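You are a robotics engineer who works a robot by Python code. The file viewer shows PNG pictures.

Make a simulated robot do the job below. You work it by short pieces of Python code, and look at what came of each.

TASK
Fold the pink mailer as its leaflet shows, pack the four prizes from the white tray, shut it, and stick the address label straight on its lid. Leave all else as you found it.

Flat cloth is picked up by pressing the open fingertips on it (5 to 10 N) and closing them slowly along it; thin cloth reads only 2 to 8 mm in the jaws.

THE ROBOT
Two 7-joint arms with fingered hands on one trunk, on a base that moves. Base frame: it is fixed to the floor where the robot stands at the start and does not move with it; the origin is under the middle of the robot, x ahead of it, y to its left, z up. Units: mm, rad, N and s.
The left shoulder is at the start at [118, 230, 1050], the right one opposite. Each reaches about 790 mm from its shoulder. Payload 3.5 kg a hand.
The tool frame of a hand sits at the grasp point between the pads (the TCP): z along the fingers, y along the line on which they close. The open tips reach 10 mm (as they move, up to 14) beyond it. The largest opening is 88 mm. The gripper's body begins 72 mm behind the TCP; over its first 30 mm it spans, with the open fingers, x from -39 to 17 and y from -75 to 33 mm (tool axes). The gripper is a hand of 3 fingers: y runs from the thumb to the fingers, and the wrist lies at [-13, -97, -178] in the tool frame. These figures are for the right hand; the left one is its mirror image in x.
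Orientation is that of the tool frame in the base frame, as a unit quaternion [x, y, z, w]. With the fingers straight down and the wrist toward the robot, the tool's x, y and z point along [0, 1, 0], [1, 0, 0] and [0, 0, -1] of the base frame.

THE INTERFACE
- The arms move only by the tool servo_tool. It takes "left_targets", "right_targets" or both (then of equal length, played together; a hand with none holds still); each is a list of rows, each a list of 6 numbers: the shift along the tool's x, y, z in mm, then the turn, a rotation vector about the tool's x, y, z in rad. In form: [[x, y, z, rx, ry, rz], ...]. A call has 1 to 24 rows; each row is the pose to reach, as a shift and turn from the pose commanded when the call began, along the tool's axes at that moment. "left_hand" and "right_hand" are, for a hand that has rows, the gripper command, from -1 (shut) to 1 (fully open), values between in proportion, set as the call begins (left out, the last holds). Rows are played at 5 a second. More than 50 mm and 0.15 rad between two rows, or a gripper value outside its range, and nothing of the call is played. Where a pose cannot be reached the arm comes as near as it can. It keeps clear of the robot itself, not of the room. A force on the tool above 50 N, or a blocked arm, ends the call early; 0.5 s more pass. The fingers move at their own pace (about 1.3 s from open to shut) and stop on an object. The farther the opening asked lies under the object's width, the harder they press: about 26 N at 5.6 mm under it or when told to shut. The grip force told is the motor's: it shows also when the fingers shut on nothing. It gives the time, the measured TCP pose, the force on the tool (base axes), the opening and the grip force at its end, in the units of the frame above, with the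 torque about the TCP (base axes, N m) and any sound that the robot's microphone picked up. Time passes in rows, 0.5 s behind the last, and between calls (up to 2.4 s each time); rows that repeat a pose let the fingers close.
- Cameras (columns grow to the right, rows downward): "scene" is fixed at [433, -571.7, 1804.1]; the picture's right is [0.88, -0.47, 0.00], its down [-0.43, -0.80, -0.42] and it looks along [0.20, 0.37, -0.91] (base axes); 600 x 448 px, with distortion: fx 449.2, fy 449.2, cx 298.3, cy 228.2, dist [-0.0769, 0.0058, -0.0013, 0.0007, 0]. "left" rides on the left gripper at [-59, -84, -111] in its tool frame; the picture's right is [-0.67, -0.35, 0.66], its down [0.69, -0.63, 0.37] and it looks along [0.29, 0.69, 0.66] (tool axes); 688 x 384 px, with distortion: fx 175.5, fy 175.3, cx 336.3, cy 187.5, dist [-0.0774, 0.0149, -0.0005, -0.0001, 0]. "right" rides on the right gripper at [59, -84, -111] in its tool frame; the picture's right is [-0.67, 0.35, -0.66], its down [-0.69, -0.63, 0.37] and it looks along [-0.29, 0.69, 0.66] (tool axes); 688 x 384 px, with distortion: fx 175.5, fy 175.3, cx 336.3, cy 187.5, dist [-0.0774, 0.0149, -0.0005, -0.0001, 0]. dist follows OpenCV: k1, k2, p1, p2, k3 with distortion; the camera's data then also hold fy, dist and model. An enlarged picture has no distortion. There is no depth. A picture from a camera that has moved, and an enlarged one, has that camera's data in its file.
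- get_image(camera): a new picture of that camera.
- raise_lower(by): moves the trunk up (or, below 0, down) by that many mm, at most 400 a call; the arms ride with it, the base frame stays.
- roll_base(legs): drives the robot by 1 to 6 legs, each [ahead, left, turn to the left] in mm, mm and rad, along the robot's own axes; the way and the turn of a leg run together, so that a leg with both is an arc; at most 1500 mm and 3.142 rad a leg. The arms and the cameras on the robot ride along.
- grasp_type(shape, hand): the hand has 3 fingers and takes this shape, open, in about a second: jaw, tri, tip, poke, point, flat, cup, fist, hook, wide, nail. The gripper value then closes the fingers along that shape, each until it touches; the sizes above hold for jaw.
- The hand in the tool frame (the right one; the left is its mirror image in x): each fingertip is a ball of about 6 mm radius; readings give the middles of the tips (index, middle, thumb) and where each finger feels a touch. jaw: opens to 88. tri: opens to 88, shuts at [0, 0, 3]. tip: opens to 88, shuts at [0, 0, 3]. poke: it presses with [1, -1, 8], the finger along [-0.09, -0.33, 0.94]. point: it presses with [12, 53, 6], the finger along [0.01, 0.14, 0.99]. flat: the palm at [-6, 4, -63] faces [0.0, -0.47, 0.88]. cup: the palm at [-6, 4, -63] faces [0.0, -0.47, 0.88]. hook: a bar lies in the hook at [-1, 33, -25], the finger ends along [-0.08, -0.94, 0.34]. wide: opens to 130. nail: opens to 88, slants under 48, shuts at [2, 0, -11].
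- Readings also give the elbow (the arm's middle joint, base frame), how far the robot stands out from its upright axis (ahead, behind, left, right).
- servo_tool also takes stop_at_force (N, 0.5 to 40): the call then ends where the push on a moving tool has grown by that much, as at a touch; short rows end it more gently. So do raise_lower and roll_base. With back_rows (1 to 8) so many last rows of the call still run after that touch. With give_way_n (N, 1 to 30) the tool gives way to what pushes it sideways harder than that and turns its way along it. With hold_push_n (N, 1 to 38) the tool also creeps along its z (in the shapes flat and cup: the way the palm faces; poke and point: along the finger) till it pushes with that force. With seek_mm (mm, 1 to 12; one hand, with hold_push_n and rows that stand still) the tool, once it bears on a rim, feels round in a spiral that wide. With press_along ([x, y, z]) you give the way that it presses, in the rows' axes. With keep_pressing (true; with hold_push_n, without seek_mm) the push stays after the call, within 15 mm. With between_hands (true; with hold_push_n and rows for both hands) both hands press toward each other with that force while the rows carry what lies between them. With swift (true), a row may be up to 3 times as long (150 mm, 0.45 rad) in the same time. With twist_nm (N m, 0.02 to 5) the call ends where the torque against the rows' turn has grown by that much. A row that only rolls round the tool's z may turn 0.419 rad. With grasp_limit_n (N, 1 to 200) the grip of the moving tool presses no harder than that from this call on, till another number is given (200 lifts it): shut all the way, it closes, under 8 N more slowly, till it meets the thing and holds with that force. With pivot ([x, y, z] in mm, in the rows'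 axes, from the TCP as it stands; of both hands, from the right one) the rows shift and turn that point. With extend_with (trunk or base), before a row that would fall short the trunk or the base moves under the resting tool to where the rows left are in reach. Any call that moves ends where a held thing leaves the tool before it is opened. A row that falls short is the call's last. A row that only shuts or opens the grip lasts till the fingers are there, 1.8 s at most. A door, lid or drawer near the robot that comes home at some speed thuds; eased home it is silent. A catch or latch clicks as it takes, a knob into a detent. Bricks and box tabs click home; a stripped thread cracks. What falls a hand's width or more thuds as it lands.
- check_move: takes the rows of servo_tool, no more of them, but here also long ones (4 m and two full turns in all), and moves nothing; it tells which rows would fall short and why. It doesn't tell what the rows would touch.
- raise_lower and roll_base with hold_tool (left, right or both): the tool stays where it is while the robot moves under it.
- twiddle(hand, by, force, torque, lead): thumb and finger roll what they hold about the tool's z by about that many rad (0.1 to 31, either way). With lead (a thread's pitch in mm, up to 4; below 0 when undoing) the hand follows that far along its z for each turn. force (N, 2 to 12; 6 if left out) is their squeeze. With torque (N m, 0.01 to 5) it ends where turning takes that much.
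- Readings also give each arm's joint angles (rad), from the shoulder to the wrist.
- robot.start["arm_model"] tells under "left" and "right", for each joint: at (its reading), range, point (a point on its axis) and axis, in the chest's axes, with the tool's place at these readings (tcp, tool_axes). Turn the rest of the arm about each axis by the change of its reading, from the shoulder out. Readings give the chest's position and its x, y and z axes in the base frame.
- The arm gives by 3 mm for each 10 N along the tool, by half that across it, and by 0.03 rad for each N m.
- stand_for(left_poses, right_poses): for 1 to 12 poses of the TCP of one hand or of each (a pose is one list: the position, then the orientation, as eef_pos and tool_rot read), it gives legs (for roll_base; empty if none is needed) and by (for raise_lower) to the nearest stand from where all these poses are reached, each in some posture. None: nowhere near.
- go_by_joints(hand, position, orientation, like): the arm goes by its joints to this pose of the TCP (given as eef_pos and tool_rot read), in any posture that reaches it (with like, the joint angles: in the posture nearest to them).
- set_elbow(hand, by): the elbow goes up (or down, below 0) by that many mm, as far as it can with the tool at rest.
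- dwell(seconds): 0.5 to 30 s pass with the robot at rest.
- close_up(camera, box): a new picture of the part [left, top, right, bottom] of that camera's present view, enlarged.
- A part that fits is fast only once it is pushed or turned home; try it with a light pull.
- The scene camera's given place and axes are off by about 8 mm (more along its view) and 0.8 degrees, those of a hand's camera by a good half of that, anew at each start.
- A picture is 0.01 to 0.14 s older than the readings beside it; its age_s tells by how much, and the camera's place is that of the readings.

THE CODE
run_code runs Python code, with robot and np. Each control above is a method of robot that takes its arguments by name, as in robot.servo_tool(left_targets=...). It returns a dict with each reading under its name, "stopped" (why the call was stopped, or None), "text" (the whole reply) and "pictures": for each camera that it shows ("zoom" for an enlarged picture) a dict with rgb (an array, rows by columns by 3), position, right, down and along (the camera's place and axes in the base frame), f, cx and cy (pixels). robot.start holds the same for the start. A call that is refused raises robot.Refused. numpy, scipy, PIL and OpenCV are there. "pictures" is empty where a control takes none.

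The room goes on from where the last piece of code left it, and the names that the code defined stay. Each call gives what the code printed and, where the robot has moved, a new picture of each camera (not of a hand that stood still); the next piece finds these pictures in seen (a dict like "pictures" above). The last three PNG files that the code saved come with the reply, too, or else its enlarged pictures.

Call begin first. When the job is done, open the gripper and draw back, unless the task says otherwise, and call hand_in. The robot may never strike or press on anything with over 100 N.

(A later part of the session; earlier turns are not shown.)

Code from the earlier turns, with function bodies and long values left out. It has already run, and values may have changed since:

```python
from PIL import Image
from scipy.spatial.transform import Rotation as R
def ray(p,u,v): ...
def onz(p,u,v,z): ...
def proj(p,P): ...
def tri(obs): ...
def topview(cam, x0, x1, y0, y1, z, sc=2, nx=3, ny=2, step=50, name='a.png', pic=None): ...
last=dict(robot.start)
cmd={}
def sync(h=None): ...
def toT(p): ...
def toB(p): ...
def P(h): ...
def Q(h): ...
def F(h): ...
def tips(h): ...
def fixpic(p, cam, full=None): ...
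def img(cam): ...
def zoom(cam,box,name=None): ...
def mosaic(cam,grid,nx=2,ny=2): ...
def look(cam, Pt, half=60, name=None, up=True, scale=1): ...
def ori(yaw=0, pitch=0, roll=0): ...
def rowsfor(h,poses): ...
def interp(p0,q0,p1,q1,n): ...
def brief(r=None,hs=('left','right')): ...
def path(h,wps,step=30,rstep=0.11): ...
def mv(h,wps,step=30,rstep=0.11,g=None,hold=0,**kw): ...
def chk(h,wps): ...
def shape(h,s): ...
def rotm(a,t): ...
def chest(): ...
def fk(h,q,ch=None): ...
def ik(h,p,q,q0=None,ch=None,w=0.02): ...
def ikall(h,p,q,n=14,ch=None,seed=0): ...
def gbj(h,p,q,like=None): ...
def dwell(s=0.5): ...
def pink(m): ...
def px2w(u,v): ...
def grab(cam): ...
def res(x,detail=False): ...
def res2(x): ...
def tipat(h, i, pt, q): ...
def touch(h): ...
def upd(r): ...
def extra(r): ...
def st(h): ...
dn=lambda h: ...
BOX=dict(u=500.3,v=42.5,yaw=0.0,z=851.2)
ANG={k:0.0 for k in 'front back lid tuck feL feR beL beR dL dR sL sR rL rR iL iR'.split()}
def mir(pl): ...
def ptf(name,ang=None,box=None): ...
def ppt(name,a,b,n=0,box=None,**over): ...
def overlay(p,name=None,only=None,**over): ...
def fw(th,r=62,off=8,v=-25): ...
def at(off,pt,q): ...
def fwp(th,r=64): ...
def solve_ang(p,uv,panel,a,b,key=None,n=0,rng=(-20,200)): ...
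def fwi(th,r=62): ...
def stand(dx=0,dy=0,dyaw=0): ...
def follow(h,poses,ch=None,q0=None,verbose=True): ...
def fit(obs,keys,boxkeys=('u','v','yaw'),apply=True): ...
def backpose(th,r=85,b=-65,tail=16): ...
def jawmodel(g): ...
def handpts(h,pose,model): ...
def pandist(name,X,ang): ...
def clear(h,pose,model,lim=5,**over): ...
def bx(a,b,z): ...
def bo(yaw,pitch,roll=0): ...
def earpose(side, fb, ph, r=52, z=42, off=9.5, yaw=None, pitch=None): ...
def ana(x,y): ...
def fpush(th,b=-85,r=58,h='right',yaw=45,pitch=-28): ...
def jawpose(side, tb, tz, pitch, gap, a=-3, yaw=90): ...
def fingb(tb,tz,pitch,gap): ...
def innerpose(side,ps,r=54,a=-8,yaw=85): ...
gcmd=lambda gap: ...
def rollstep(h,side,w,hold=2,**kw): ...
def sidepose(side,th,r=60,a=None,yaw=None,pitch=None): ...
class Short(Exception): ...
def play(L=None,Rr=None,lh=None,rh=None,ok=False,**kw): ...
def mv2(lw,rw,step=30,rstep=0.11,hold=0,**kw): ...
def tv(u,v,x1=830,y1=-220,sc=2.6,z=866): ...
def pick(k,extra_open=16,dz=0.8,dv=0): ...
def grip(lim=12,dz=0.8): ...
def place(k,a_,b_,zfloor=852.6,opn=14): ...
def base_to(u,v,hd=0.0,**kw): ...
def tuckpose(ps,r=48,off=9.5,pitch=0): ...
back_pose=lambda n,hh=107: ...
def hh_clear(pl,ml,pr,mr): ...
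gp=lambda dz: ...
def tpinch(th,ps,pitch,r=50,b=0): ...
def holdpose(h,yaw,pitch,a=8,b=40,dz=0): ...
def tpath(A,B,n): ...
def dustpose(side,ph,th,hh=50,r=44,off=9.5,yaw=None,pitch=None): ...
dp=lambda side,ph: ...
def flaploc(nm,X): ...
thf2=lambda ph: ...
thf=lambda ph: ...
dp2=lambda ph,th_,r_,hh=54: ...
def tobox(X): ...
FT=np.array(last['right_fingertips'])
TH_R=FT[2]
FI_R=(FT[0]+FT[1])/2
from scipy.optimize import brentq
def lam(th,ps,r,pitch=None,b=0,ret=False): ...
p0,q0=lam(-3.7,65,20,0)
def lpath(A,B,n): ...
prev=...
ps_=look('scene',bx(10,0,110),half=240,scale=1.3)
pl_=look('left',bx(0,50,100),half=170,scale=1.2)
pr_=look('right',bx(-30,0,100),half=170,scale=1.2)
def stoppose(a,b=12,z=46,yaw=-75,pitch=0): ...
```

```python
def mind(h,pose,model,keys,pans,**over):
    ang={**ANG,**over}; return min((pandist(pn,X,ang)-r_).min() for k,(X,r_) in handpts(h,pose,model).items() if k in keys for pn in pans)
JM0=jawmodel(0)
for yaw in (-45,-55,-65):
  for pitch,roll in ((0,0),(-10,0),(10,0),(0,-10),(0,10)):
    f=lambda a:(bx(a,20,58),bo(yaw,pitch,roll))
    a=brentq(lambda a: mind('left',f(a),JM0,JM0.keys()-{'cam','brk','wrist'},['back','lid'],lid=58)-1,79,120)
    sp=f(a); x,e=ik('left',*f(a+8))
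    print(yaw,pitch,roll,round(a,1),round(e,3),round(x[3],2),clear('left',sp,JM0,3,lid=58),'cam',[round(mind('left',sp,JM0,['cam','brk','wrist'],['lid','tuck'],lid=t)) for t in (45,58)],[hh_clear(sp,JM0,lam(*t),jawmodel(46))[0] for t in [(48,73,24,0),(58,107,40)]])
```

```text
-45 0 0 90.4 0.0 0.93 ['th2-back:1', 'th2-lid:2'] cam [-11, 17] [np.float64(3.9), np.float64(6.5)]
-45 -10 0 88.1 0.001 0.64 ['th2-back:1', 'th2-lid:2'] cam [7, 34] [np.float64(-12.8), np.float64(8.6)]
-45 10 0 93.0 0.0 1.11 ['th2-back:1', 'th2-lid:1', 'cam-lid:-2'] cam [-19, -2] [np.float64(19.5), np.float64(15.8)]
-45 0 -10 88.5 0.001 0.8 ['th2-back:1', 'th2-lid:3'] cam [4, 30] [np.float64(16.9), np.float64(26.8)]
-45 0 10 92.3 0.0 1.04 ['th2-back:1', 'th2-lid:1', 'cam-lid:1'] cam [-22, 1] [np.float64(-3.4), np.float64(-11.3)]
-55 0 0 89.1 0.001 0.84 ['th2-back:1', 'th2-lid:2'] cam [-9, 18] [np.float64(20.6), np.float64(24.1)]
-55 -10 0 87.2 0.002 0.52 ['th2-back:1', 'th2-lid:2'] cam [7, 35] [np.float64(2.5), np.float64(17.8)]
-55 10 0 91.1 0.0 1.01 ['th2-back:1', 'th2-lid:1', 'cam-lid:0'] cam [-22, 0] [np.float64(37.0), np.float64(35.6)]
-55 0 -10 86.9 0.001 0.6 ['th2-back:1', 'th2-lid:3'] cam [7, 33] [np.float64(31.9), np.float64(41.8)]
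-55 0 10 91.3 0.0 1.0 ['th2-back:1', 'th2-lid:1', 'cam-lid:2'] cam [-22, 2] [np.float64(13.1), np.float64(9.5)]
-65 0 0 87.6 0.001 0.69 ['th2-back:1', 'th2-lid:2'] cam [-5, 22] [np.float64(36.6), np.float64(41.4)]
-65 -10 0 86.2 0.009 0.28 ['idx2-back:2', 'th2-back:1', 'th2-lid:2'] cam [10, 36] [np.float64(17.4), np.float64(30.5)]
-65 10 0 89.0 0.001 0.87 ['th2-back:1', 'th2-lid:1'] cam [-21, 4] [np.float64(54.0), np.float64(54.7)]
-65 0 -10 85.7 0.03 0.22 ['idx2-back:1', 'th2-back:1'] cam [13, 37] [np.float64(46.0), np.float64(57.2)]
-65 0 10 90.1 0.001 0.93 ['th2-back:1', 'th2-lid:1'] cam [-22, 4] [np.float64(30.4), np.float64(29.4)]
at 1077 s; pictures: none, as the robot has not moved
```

```python
print(lam(56,76,29,ret=True))
mv('right',[lam(51,76,27,3),lam(56,77,29)],step=4,hold=1); st('right')
ANG.update(lid=56,tuck=77)
p0,q0=cmd['left']; mv('left',[p0+[20,25,10]])
shape('left','jaw'); mv('left',[None],g=-1,hold=7,grasp_limit_n=10)
qs=bo(-55,0,-10)
W=[(bx(90,170,125),qs),(bx(98,60,115),qs),(bx(98,20,100),qs),(bx(96,20,58),qs)]
for w in path('left',W):
    c=clear('left',w,JM0,7); d=hh_clear(w,JM0,cmd['right'],jawmodel(46))
    if c or d[0]<25: print(c,d)
chk('left',W);
```

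```text
(5.7, np.float64(29.7), np.float64(-9.3))
R P [532.4 -17.1 993.7] F [-0.5 -0.5  2.6] gap 46.6 touch [[4.3, 26.3, 7.2], [-9.3, 27.5, 9.8], [0.2, -28.5, 7.7]] tips [[562.3, -14.5, 992.9], [560.5, -28.1, 993.9], [501.2, -15.1, 988.3]]
every row is in reach
left fingertips at the last pose, as now bent (base frame): [[667.0, 101.0, 909.0], [679.0, 112.0, 908.0], [669.0, 109.0, 909.0]]
at 1085 s; pictures: scene, right, left
```

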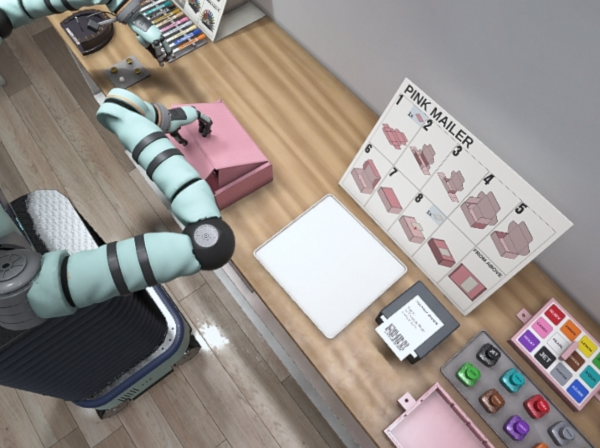

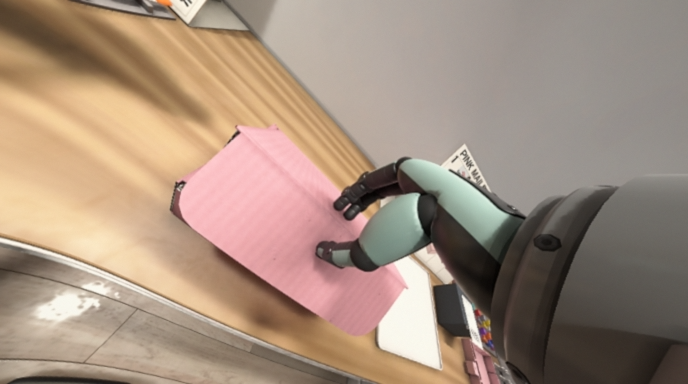

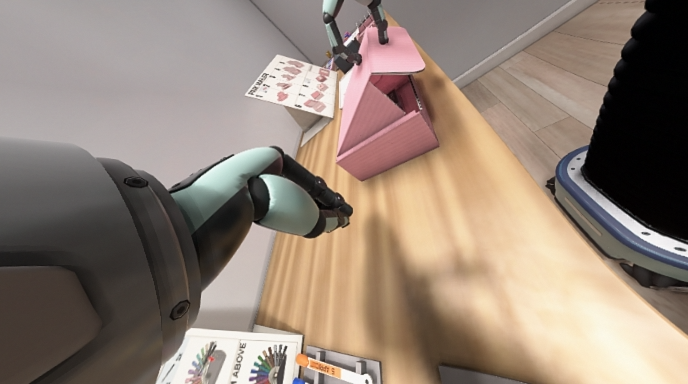

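```python
pl_=look('left',bx(0,50,90),half=170,scale=1.2); overlay(pl_,'b.png',only=['lid','tuck','dL','front','sL'])
mv('left',W[:3],step=25); mv('left',W[3:],step=8,stop_at_force=4); st('left')
mv('left',[(bx(88,20,58),qs)],step=2,hold=2); st('left'); st('right')
ps_=look('scene',bx(10,0,80),half=220,scale=1.3); overlay(ps_,'a.png',only=['lid','tuck','dR','sR','sL'])
pr_=look('right',bx(-50,0,90),half=170,scale=1.2); overlay(pr_,'c.png',only=['lid','tuck','front'])
```

```text
L P [678.6  -5.8 909.4] F [-0.9 -0.4  0.2] gap 0.0 touch None tips [[673.9, -11.1, 907.0], [687.1, -2.5, 905.9], [678.3, -4.5, 906.9]]
L P [672.4  -5.2 910.2] F [ 0.8 -0.4 -0.1] gap 0.0 touch None tips [[667.7, -10.4, 907.8], [681.0, -1.9, 906.7], [672.1, -3.9, 907.7]]
R P [531.3 -17.8 993.5] F [-1.2  0.1  0.1] gap 31.2 touch [None, None, [-0.2, -21.2, 6.9]] tips [[552.3, -14.3, 992.8], [552.3, -29.0, 993.0], [507.4, -15.9, 988.6]]
at 1092 s; pictures: scene, left, b.png, a.png, c.png
```

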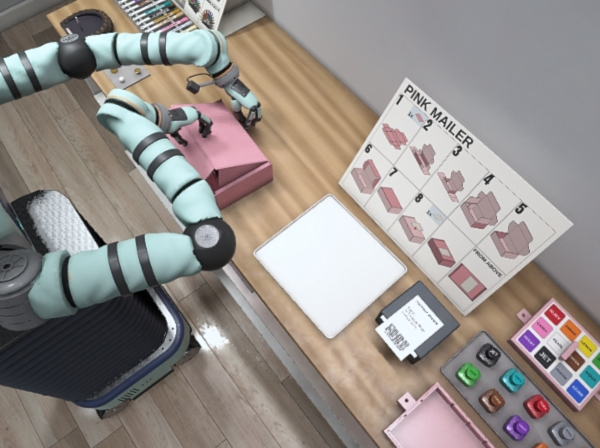

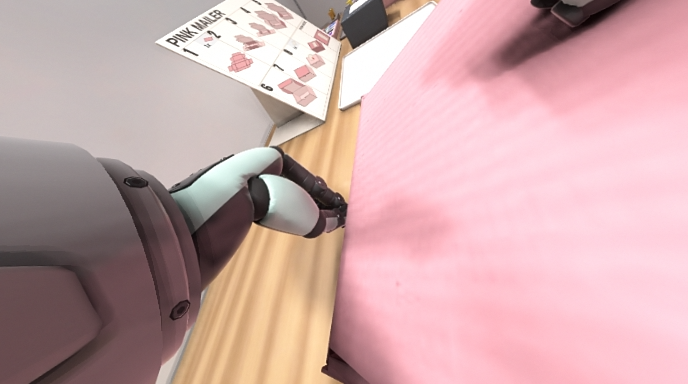

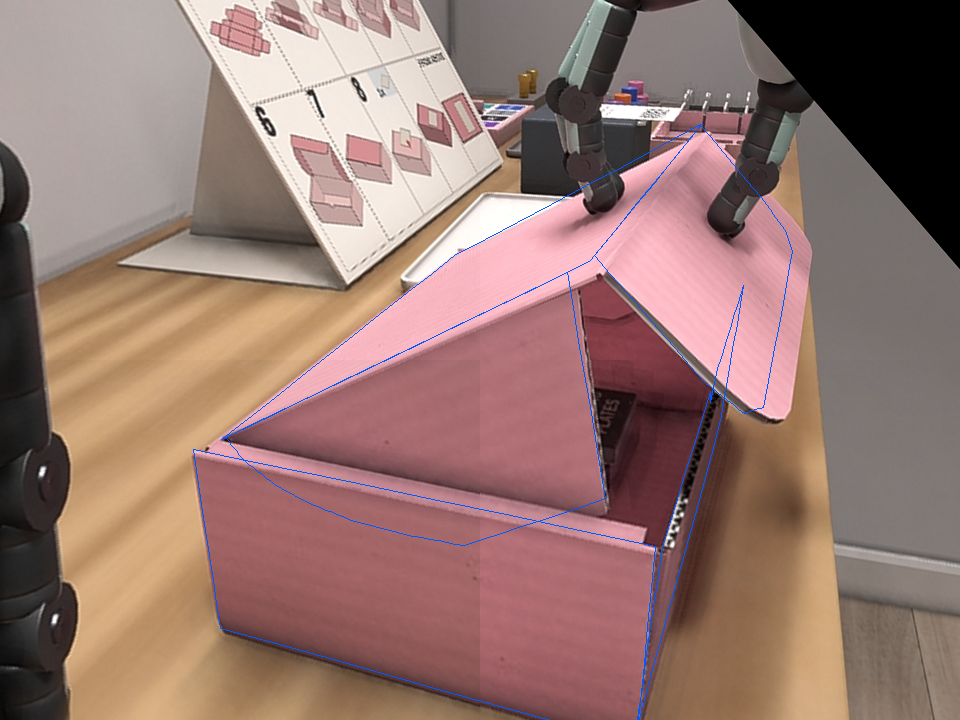

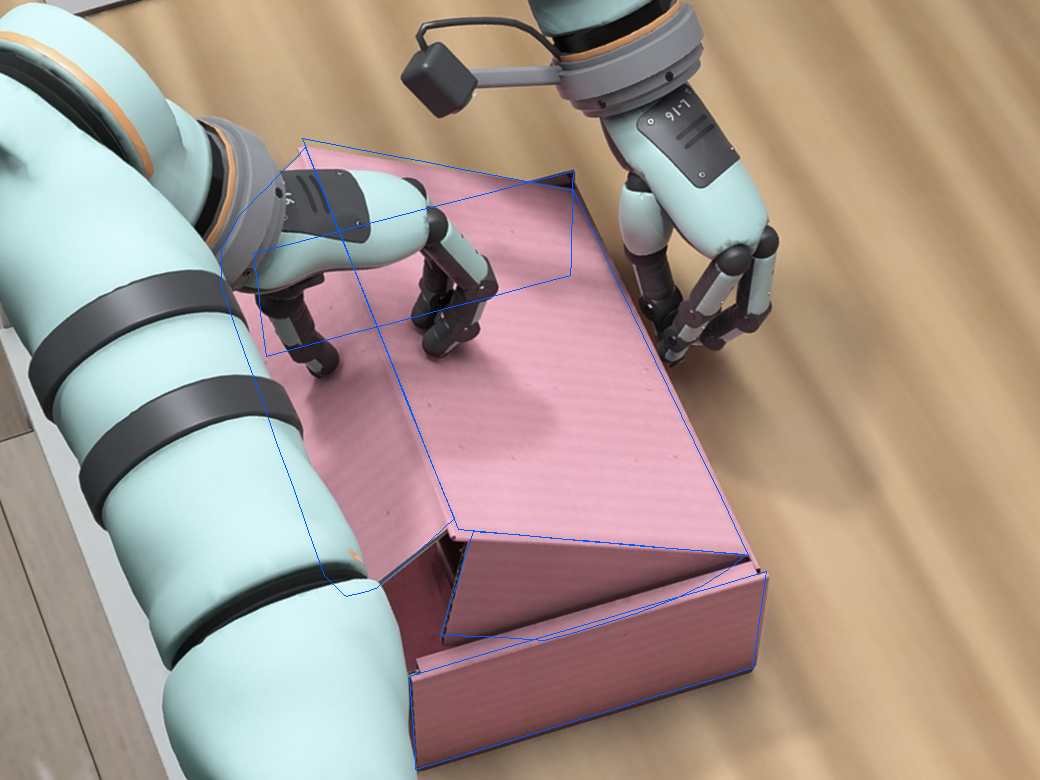

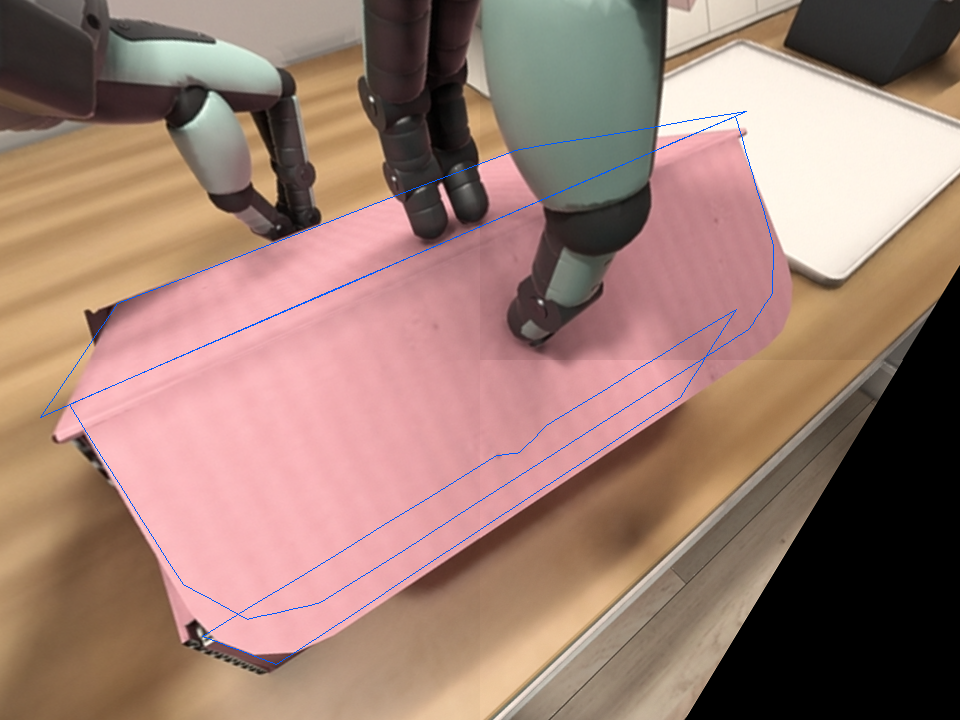

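```python
print(last['right_grip_force'])
fit([(ps_,(455,538),'lid',292,-105.2,-1.5),(ps_,(301,150),'lid',292,105.2,-1.5),(ps_,(445,641),'dR',262,-169),(pl_,(601,276),'lid',292,105.2,-1.5),(pl_,(607,511),'dL',262,169),(pl_,(706,131),'lid',292,-105.2,-2),(pl_,(783,420),'tuck',358.5,78,-1),(pl_,(808,246),'tuck',358.5,-78,-3),(pl_,(226,440),'lid',147.5,105.2),
 (pr_,(56,438),'lid',292,105.2,-1.5),(pr_,(744,131),'lid',292,-105.2,-1.5),(pl_,(221,633),'base',77.5,118.5,-3),(ps_,(754,670),'base',77.5,-118.5,-3),(ps_,(418,769),'base',-77.5,-118.5,-3),(pl_,(670,550),'front',-147.5,113)],['lid','tuck','front','back'])
def loc(nm,X,**ov): Rm,t=ptf(nm,{**ANG,**ov}); return (np.array(X)-t)@Rm
T0=tips('right')[2].copy(); print(loc('tuck',T0)-[292,0,0], loc('lid',tips('right')[:2])-[292,0,0])
q0=cmd['right'][1]
for gp_ in (42,54,66,78,88):
    mv('right',[at(np.array([-0.3,-(gp_/2+6),2.5]),T0+[0,0,1],q0)],g=gcmd(gp_),hold=2); st('right')
print(last['right_fingertips'])
```

```text
0.4
{'u': 580.9, 'v': -20.6, 'yaw': -3.3, 'lid': 59.1, 'tuck': 71.3, 'front': 87.3, 'back': 91.3} res [0.5 2.2 0.7 0.5 1.1 0.8 1.7 3.1 1.6 0.4 2.1 3.6 2.8 5.  1. ]
[21.08  0.5  -7.93] [[-22.63   4.7   -8.36]
 [-23.28 -10.01  -8.94]]
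R P [532.8 -17.4 994.9] F [-0.  -0.1  0.3] gap 42.7 touch [None, None, [0.2, -25.2, 7.1]] tips [[560.8, -14.1, 995.3], [559.4, -29.3, 994.7], [504.8, -16.0, 990.2]]
R P [539.1 -18.3 996.3] F [-0.4 -0.2 -0.3] gap 55.4 touch [None, None, [0.6, -32.4, 6.8]] tips [[573.0, -15.9, 995.8], [571.1, -30.2, 997.6], [504.5, -16.2, 990.9]]
R P [546.9 -18.6 995.1] F [ 0.1 -0.5  0.9] gap 65.5 touch [None, None, [0.5, -39.4, 6.9]] tips [[585.7, -15.7, 995.9], [584.8, -30.8, 996.1], [504.7, -16.3, 988.7]]
R P [551.5 -16.9 997.2] F [-1.  -0.6  0.5] gap 77.4 touch [None, None, [1.3, -44.2, 7.0]] tips [[597.0, -14.4, 999.1], [595.1, -29.1, 999.0], [506.1, -13.0, 990.2]]
R P [555.9 -17.6 997.3] F [-1.9  0.   0.7] gap 80.0 touch [None, None, [0.5, -48.1, 5.2]] tips [[606.4, -16.5, 1000.8], [605.1, -31.2, 1000.0], [506.5, -12.9, 992.2]]
[[4.5, 50.4, 2.0], [-10.3, 50.0, 2.8], [1.4, -49.9, -0.3]]
at 1098 s; pictures: scene, right
```

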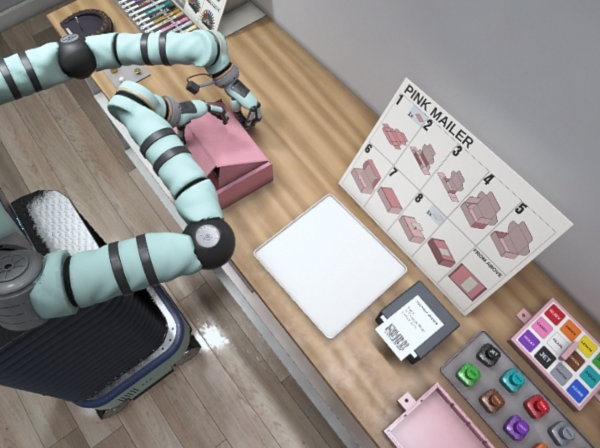

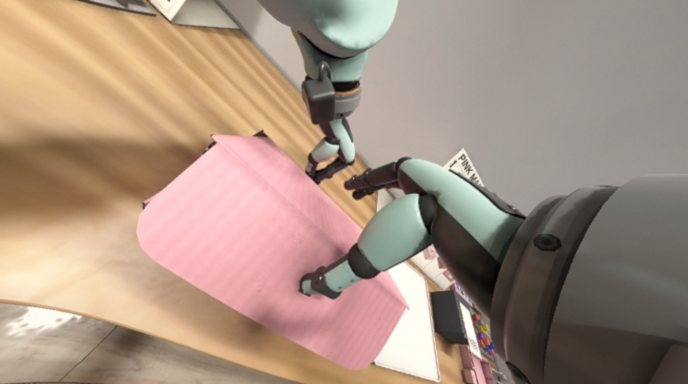

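```python
FT=np.array(last['right_fingertips']); TH_R=np.array([0.8,-49.9,0.3]); FI_R=np.array([-2.9,50.2,2.4])
for t in [(56,72,23),(56,72,36),(55,85,36),(55,97,36),(55,107,36),(60,107,36),(66,107,36),(70,106,32)]:
    ps=lam(*t); x,e=ik('right',*ps)
    print(t,lam(*t,ret=True),ps[0].round(),round(e,3),clear('right',ps,jawmodel(88),5,lid=t[0],tuck=t[1]),'tip',tobox(ppt('tuck',358.5,0,-3,lid=t[0],tuck=t[1])).round(1),hh_clear(cmd['left'],JM0,ps,jawmodel(88)))
print(tobox(ppt('front',-147.5,30)))
chk('right',[lam(*t) for t in [(56,72,23),(56,72,36),(55,107,36),(66,107,36)]]);
```

```text
(56, 72, 23) (-15.1, np.float64(80.1), np.float64(-9.3)) [557. -20. 983.] 0.0 ['mid2-lid:-1', 'idx2-lid:-1', 'th2-tuck:-1'] tip [-102.     0.   111.4] (np.float64(30.9), 'cam', 'idx')
(56, 72, 36) (-7.6, np.float64(71.5), np.float64(-9.3)) [548. -20. 982.] 0.0 ['mid2-lid:-1', 'idx2-lid:-1', 'th2-tuck:-1'] tip [-102.     0.   111.4] (np.float64(32.2), 'cam', 'idx')
(55, 85, 36) (-6.2, np.float64(77.4), np.float64(-9.3)) [554. -20. 978.] 0.0 ['mid2-lid:-1', 'idx2-lid:-1', 'th2-tuck:-1'] tip [-91.2   0.  103.3] (np.float64(31.6), 'cam', 'idx')
(55, 97, 36) (-5.1, np.float64(84.0), np.float64(-9.3)) [559. -20. 973.] 0.0 ['mid2-lid:-1', 'idx2-lid:-1', 'th1-lid:4', 'th1-tuck:4', 'th2-lid:4', 'th2-tuck:-1'] tip [-79.9   0.   95.2] (np.float64(31.0), 'cam', 'idx')
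(55, 107, 36) (-4.9, np.float64(90.3), np.float64(-9.3)) [564. -20. 970.] 0.0 ['mid2-lid:-1', 'idx2-lid:-1', 'th1-lid:-1', 'th1-tuck:0', 'th2-lid:-2', 'th2-tuck:-5'] tip [-69.3   0.   90.4] (np.float64(30.6), 'cam', 'idx')
(60, 107, 36) (0.1, np.float64(90.3), np.float64(-9.3)) [561. -20. 962.] 0.0 ['mid2-lid:-1', 'idx2-lid:-1', 'th1-lid:-1', 'th1-tuck:0', 'th2-lid:-2', 'th2-tuck:-5'] tip [-70.3   0.   78. ] (np.float64(32.0), 'cam', 'idx')
(66, 107, 36) (6.1, np.float64(90.3), np.float64(-9.3)) [557. -20. 952.] 0.0 ['mid2-lid:-1', 'idx2-lid:-1', 'th1-lid:-1', 'th1-tuck:0', 'th2-lid:-2', 'th2-tuck:-5'] tip [-70.  -0.  63.] (np.float64(35.9), 'cam', 'idx')
(70, 106, 32) (7.7, np.float64(90.5), np.float64(-9.3)) [556. -20. 947.] 0.0 ['mid2-lid:-1', 'idx2-lid:-1', 'th1-lid:2', 'th1-tuck:4', 'th2-lid:-2', 'th2-tuck:-5'] tip [-70.1   0.   53.1] (np.float64(38.2), 'cam', 'idx')
[-77.93  30.    72.92]
every row is in reach
right fingertips at the last pose, as now bent (base frame): [[602.0, 83.0, 955.0], [603.0, 68.0, 954.0], [506.0, 67.0, 946.0]]
at 1100 s; pictures: scene
```

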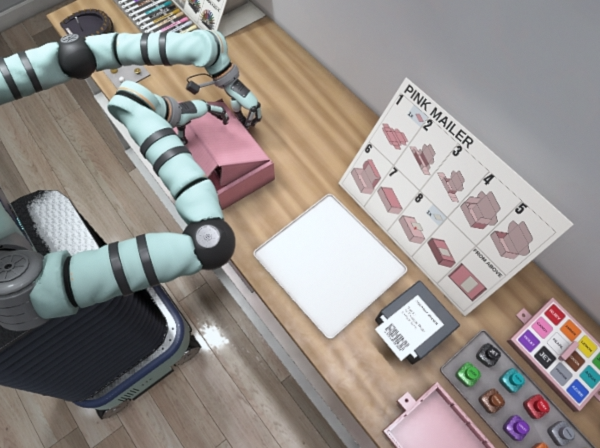

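```python
for t in [(56,90,34,5),(56,100,34,12),(56,107,34,16),(66,107,34,24)]:
    ps=lam(*t); print(t,lam(*t,ret=True),clear('right',ps,jawmodel(88),5,lid=t[0],tuck=t[1]),hh_clear(cmd['left'],JM0,ps,jawmodel(88)))
print(loc('tuck',tips('right')[2],lid=57,tuck=70)-[292,0,0])
play(Rr=lpath((57,71,22,5),(57,71,22,-14),8)); st('right')
play(Rr=lpath((57,71,22),(57,72,35),8)+[lam(57,72,35)]*3); st('right')
ANG.update(lid=57,tuck=72)
ps_=look('scene',bx(10,0,80),half=220,scale=1.3); overlay(ps_,'a.png',only=['lid','tuck','dR','sR','sL'])
pr_=look('right',bx(-50,0,90),half=190,scale=1.2); overlay(pr_,'c.png',only=['lid','tuck','front'])
```

```text
(56, 90, 34, 5) (5, np.float64(71.1), np.float64(-25.6)) ['th2-tuck:-1'] (np.float64(32.5), 'cam', 'idx')
(56, 100, 34, 12) (12, np.float64(69.3), np.float64(-33.9)) ['th2-tuck:-1'] (np.float64(32.8), 'cam', 'idx')
(56, 107, 34, 16) (16, np.float64(68.6), np.float64(-38.6)) ['th2-tuck:-1'] (np.float64(33.0), 'cam', 'idx')
(66, 107, 34, 24) (24, np.float64(71.2), np.float64(-36.2)) ['th2-tuck:-1'] (np.float64(36.1), 'cam', 'idx')
[25.15  3.53 -8.19]
R P [556.1 -20.8 984.5] F [-0.7 -0.9  1.5] gap 78.2 touch [None, [-10.5, 49.0, 8.2], [0.0, -41.8, 6.0]] tips [[604.7, -19.1, 970.4], [603.2, -33.8, 969.7], [511.3, -18.4, 994.5]]
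R P [547.7 -19.6 977.8] F [1.2 0.7 0.3] gap 78.2 touch [None, None, [0.7, -43.0, 5.0]] tips [[597.7, -18.1, 969.6], [596.3, -32.8, 968.9], [501.8, -16.0, 982.3]]
at 1109 s; pictures: scene, right, a.png, c.png
```

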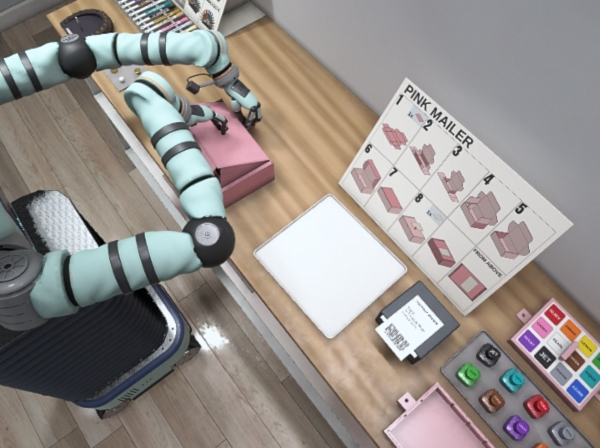

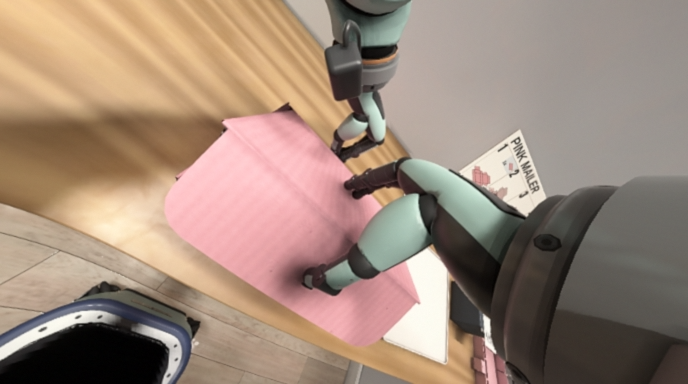

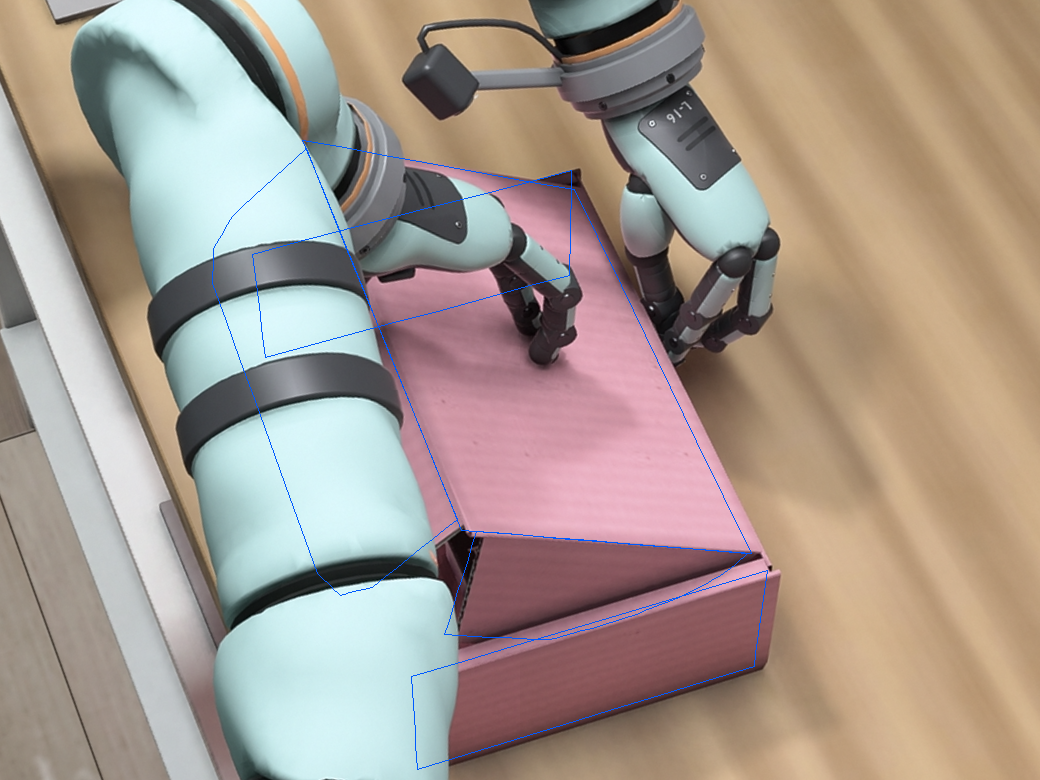

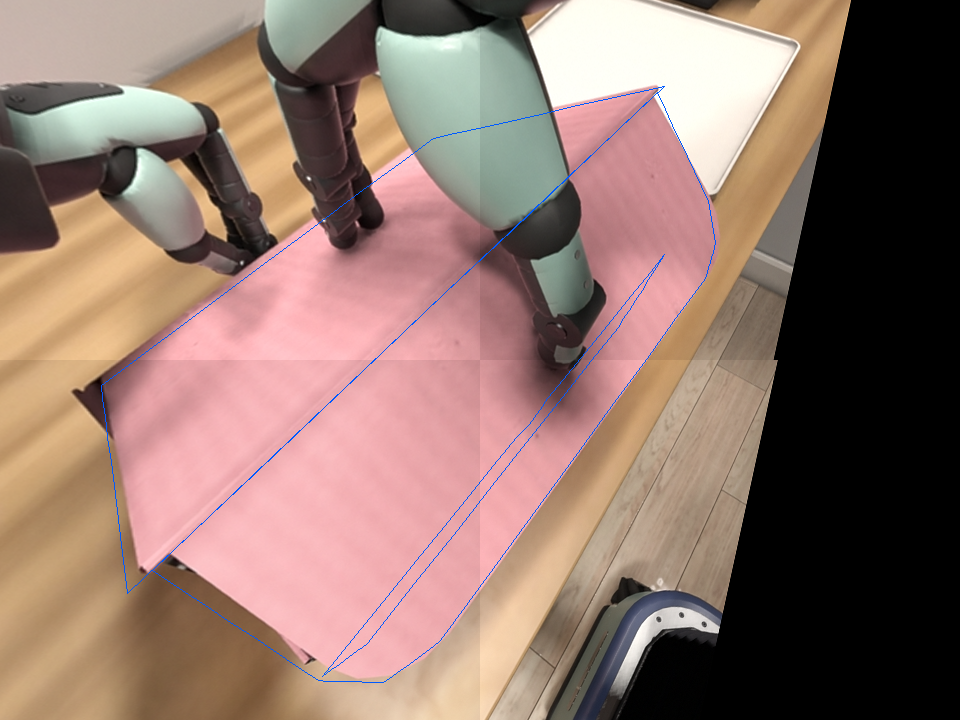

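```python
ANG.update(back=92)
fit([(ps_,(465,532),'lid',292,-105.2,-1.5),(ps_,(766,666),'base',77.5,-118.5,-3),(ps_,(780,573),'base',75.5,-118.5,75),(ps_,(578,171),'base',75.5,118.5,75),(ps_,(459,632),'dR',262,-169),
 (pr_,(143,571),'lid',292,105.2,-1.5),(pr_,(657,88),'lid',292,-105.2,-1.5),(pr_,(74,391),'base',75.5,118.5,75),(pr_,(385,679),'tuck',358.5,78,-3),(pr_,(706,277),'tuck',358.5,-78,-3),(pr_,(306,662),'tuck',337,100,-1)],['lid','tuck'])
print(last['right_fingertips']); print(loc('tuck',tips('right')[2])-[292,0,0], loc('lid',tips('right')[:2])-[292,0,0]); st('left')
overlay(pr_,'c.png',only=['lid','tuck','front'])
```

```text
{'u': 586.1, 'v': -20.3, 'yaw': -4.1, 'lid': 57.1, 'tuck': 70.7} res [ 2.1  3.2  0.7  5.1  3.7  5.4  0.5  5.2 12.9  1.3  2.6]
[[4.5, 50.4, 2.0], [-10.3, 50.0, 2.8], [0.8, -46.3, 1.2]]
[35.96 -1.76 -7.46] [[-69.78   3.07  -6.9 ]
 [-69.87 -11.73  -6.14]]
L P [671.9  -6.1 909.7] F [ 0.2 -0.1  0.5] gap 0.0 touch None tips [[667.2, -11.3, 907.3], [680.5, -2.9, 906.2], [671.7, -4.8, 907.2]]
at 1109 s; pictures: c.png
```

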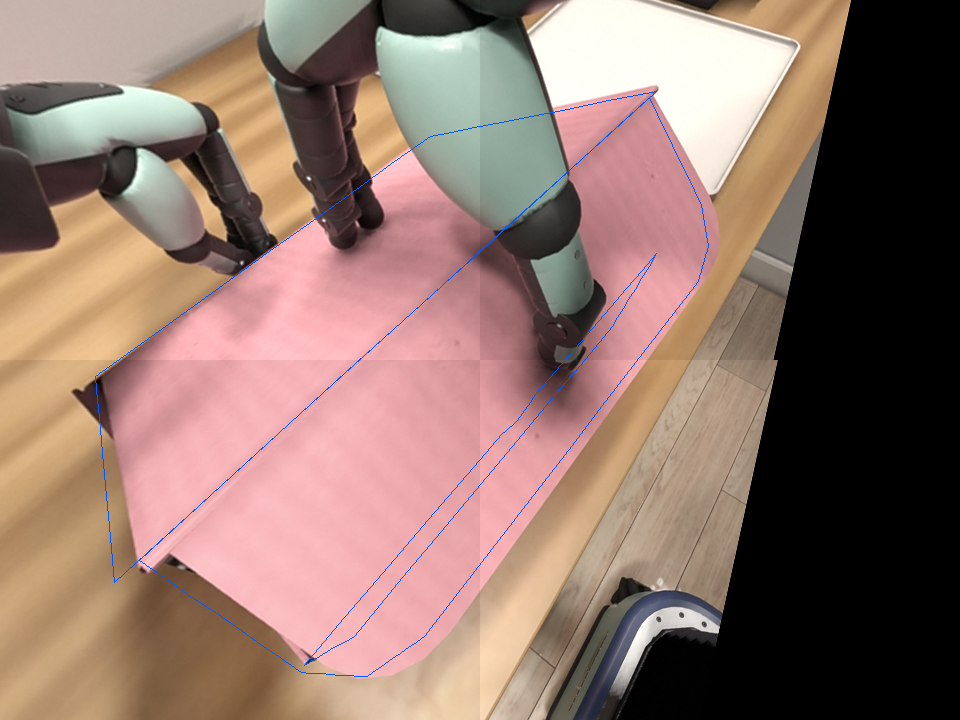

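```python
TH_R=np.array([0.8,-46.3,1.2]); ANG.update(lid=58.5,tuck=72)
print(lam(58.5,72,35,-7.6)[0].round(1),cmd['right'][0].round(1))
prev=(58.5,72,35,-7.6)
for t in [(57.5,88,35,4),(57,100,35,12),(57,108,35,17)]:
    play(Rr=lpath(prev,t,7)+[lam(*t)]*2); prev=t; print(t); st('right'); st('left')
ANG.update(lid=57,tuck=105)
ps_=look('scene',bx(-20,-40,80),half=180,scale=1.3); overlay(ps_,'a.png',only=['lid','tuck','dR','sR','front'])
pr_=look('right',bx(-50,0,90),half=190,scale=1.2); overlay(pr_,'c.png',only=['lid','tuck','front']); Image.fromarray(pr_['rgb']).save('b.png')
```

```text
[546.3 -18.2 974.7] [547.7 -19.6 977.8]
(57.5, 88, 35, 4)
R P [551.1 -18.9 980.2] F [-2.5  0.   0.5] gap 78.2 touch [None, None, [1.7, -44.3, 3.5]] tips [[601.7, -17.8, 981.4], [600.3, -30.5, 979.8], [504.9, -14.4, 977.1]]
L P [671.9  -5.9 909.9] F [ 0.8 -0.1  1. ] gap 0.0 touch [None, None, [-5.7, -13.6, -14.8]] tips [[667.1, -11.1, 907.5], [680.4, -2.7, 906.4], [671.6, -4.6, 907.4]]
(57, 100, 35, 12)
R P [556.8 -19.3 980.7] F [-3.   1.4  2.2] gap 78.2 touch [None, None, [1.2, -44.0, 3.2]] tips [[606.7, -18.3, 989.2], [605.5, -31.0, 987.5], [511.6, -14.7, 970.9]]
L P [672.   -5.8 909.9] F [ 0.5 -0.5  0. ] gap 0.0 touch [None, None, [-5.0, -14.0, -13.8]] tips [[667.3, -11.0, 907.5], [680.6, -4.5, 905.4], [671.7, -3.5, 908.9]]
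(57, 108, 35, 17)
R P [560.4 -19.  982.7] F [-3.8  1.4  2.6] gap 78.8 touch [None, None, [0.9, -45.4, 3.3]] tips [[609.5, -17.8, 995.1], [608.4, -30.6, 993.5], [513.8, -14.7, 969.2]]
L P [672.   -5.7 910. ] F [ 3.5 -0.1 -0.3] gap 0.0 touch [None, None, [-5.0, -14.9, -14.5]] tips [[667.3, -10.9, 907.6], [680.6, -4.4, 905.5], [672.3, -3.3, 907.8]]
at 1120 s; pictures: scene, right, a.png, c.png, b.png
```

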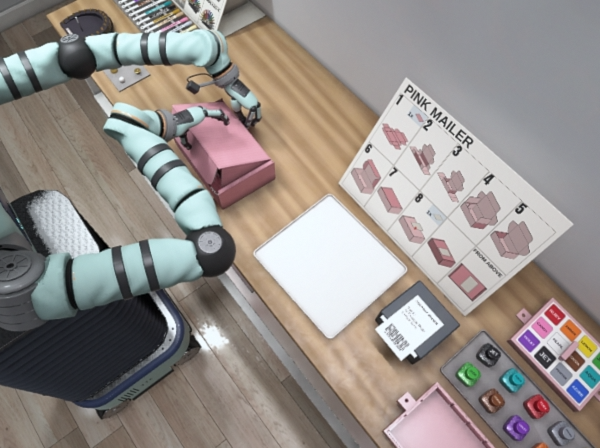

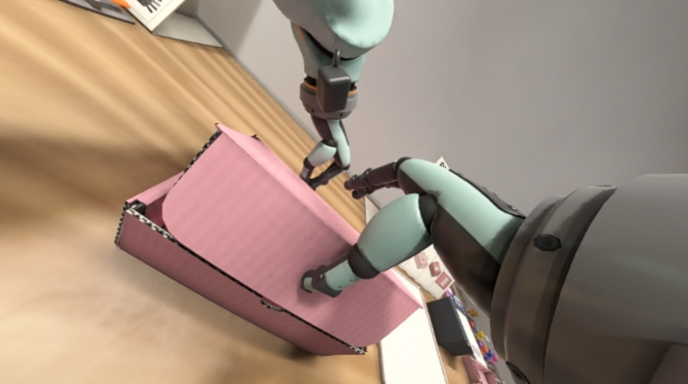

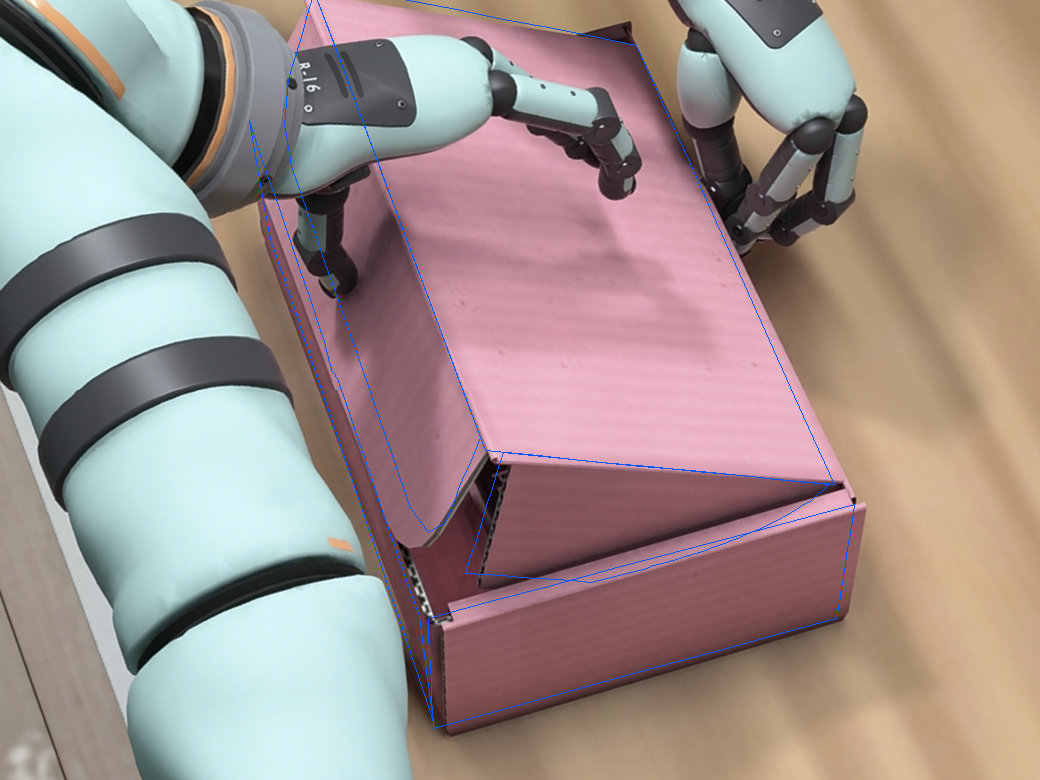

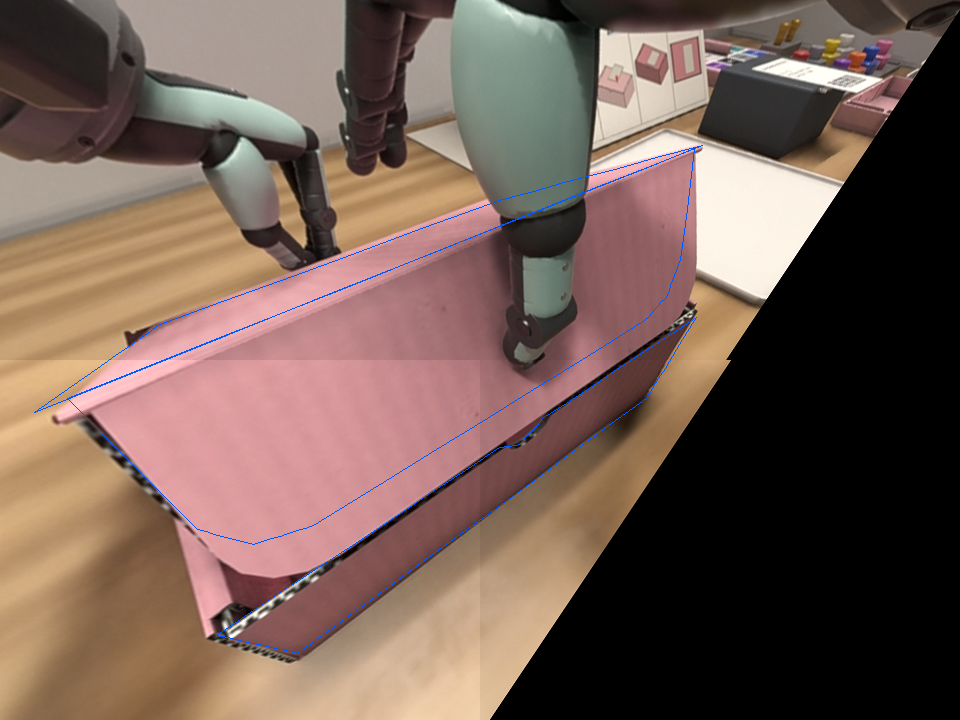

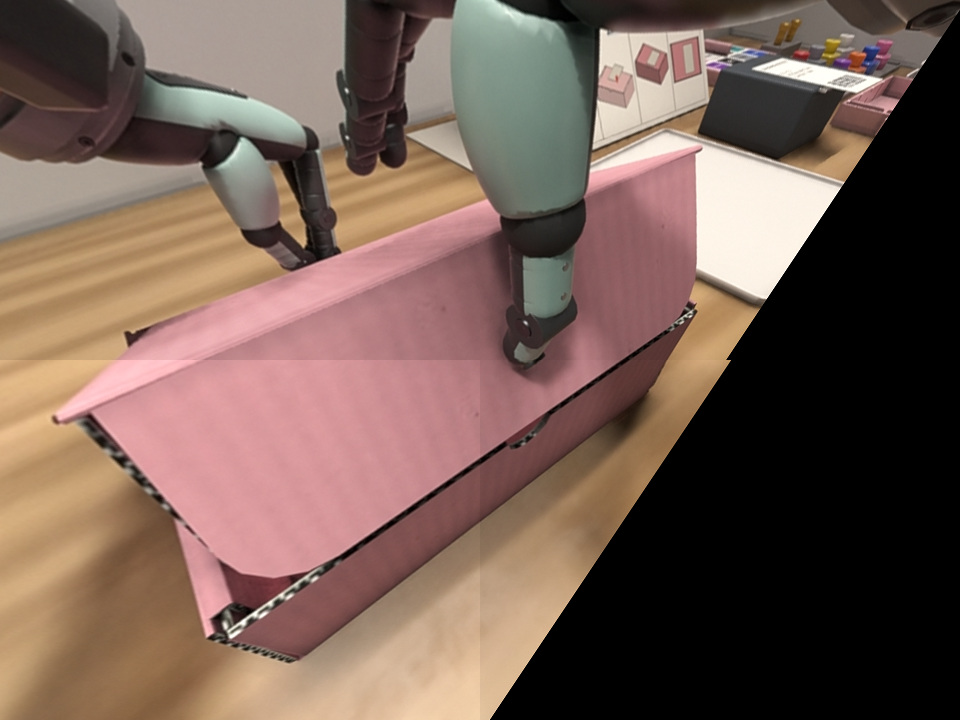

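```python
fit([(ps_,(493,459),'lid',292,-105.2,-1.5),(ps_,(846,617),'base',77.5,-118.5,-3),(ps_,(449,735),'base',-77.5,-118.5,-3),(ps_,(864,505),'base',75.5,-118.5,75),(ps_,(628,23),'base',75.5,118.5,75),(ps_,(481,586),'dR',262,-169,-3),(ps_,(431,541),'tuck',337,-100,-1.5),(ps_,(431,620),'front',-147.5,-113,-1.5),(ps_,(838,486),'lid',147.5,-105.2,-1),
 (pr_,(56,420),'lid',292,105.2,-1.5),(pr_,(700,149),'lid',292,-105.2,-1.5),(pr_,(297,659),'base',-77.5,118.5,-3),(pr_,(229,635),'front',-147.5,113,-1.5),(pr_,(694,312),'front',-147.5,-113,-1.5),(pr_,(245,574),'tuck',352,93,-3),(pr_,(310,572),'tuck',358.5,78,-3)],['lid','tuck','front','back'])
print(loc('tuck',tips('right')[2])-[292,0,0]); print('tip',tobox(ppt('tuck',358.5,0,-3)),'wall',tobox(ppt('front',-147.5,30)))
overlay(pr_,'c.png',only=['lid','tuck','front']); overlay(ps_,'a.png',only=['lid','tuck','dR','sR','front'])
```

```text
{'u': 587.9, 'v': -20.5, 'yaw': -3.3, 'lid': 57.8, 'tuck': 97.5, 'front': 87.7, 'back': 92.6} res [1.6 3.  3.6 1.  4.6 1.5 3.4 1.7 2.7 1.2 0.6 3.5 2.1 0.5 5.9 6.8]
[32.9   1.46 -8.17]
tip [-82.15   0.    83.85] wall [-77.38  30.    72.94]
at 1120 s; pictures: c.png, a.png
```

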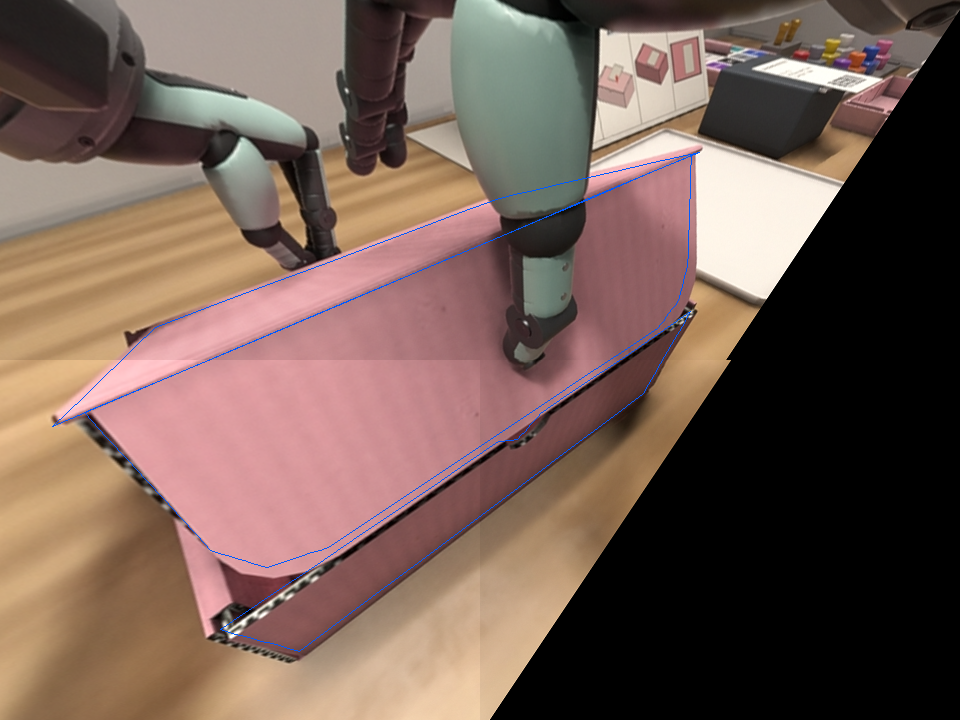

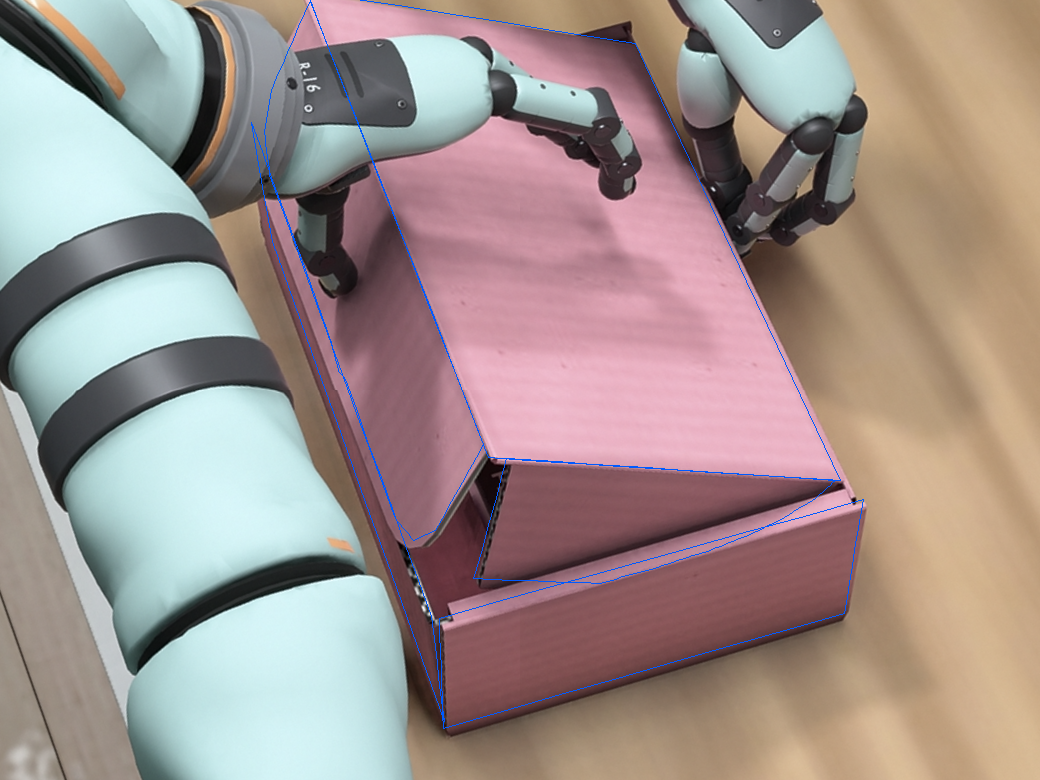

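```python
def thumbmove(da,dz,dp=0,n=4,hold=2,**kw):
    p0,q0=cmd['right']; T=p0+q0.apply(TH_R); d=R.from_euler('z',BOX['yaw'],degrees=True).apply([da,0,dz])
    X=[at(TH_R,T+d*t,q0*R.from_euler('x',-dp*t,degrees=True)) for t in np.arange(1,n+1)/n]
    play(Rr=X+[X[-1]]*hold,**kw); st('right')
print((bo(0,17).inv()*bo(0,20)).as_rotvec(degrees=True))
thumbmove(6,-1.5,3); st('left')
ANG.update(tuck=107)
ps_=look('scene',bx(-40,-60,80),half=130,scale=1.2); overlay(ps_,'a.png',only=['lid','tuck','front'])
pr_=look('right',bx(-60,20,90),half=150,scale=1.2); overlay(pr_,'c.png',only=['lid','tuck','front'])
```

```text
[-3. -0. -0.]
R P [563.9 -20.5 983.2] F [-3.5 -0.1  2.6] gap 78.2 touch [None, None, [-0.3, -44.3, 3.0]] tips [[612.2, -19.4, 998.3], [611.2, -32.1, 996.6], [518.6, -17.5, 966.8]]
L P [672.1  -5.7 910. ] F [ 2.3  0.4 -0.1] gap 0.0 touch [None, None, [-4.5, -13.7, -13.3]] tips [[667.4, -10.8, 907.6], [680.7, -4.4, 905.5], [672.5, -3.2, 907.8]]
at 1126 s; pictures: scene, right, a.png, c.png
```

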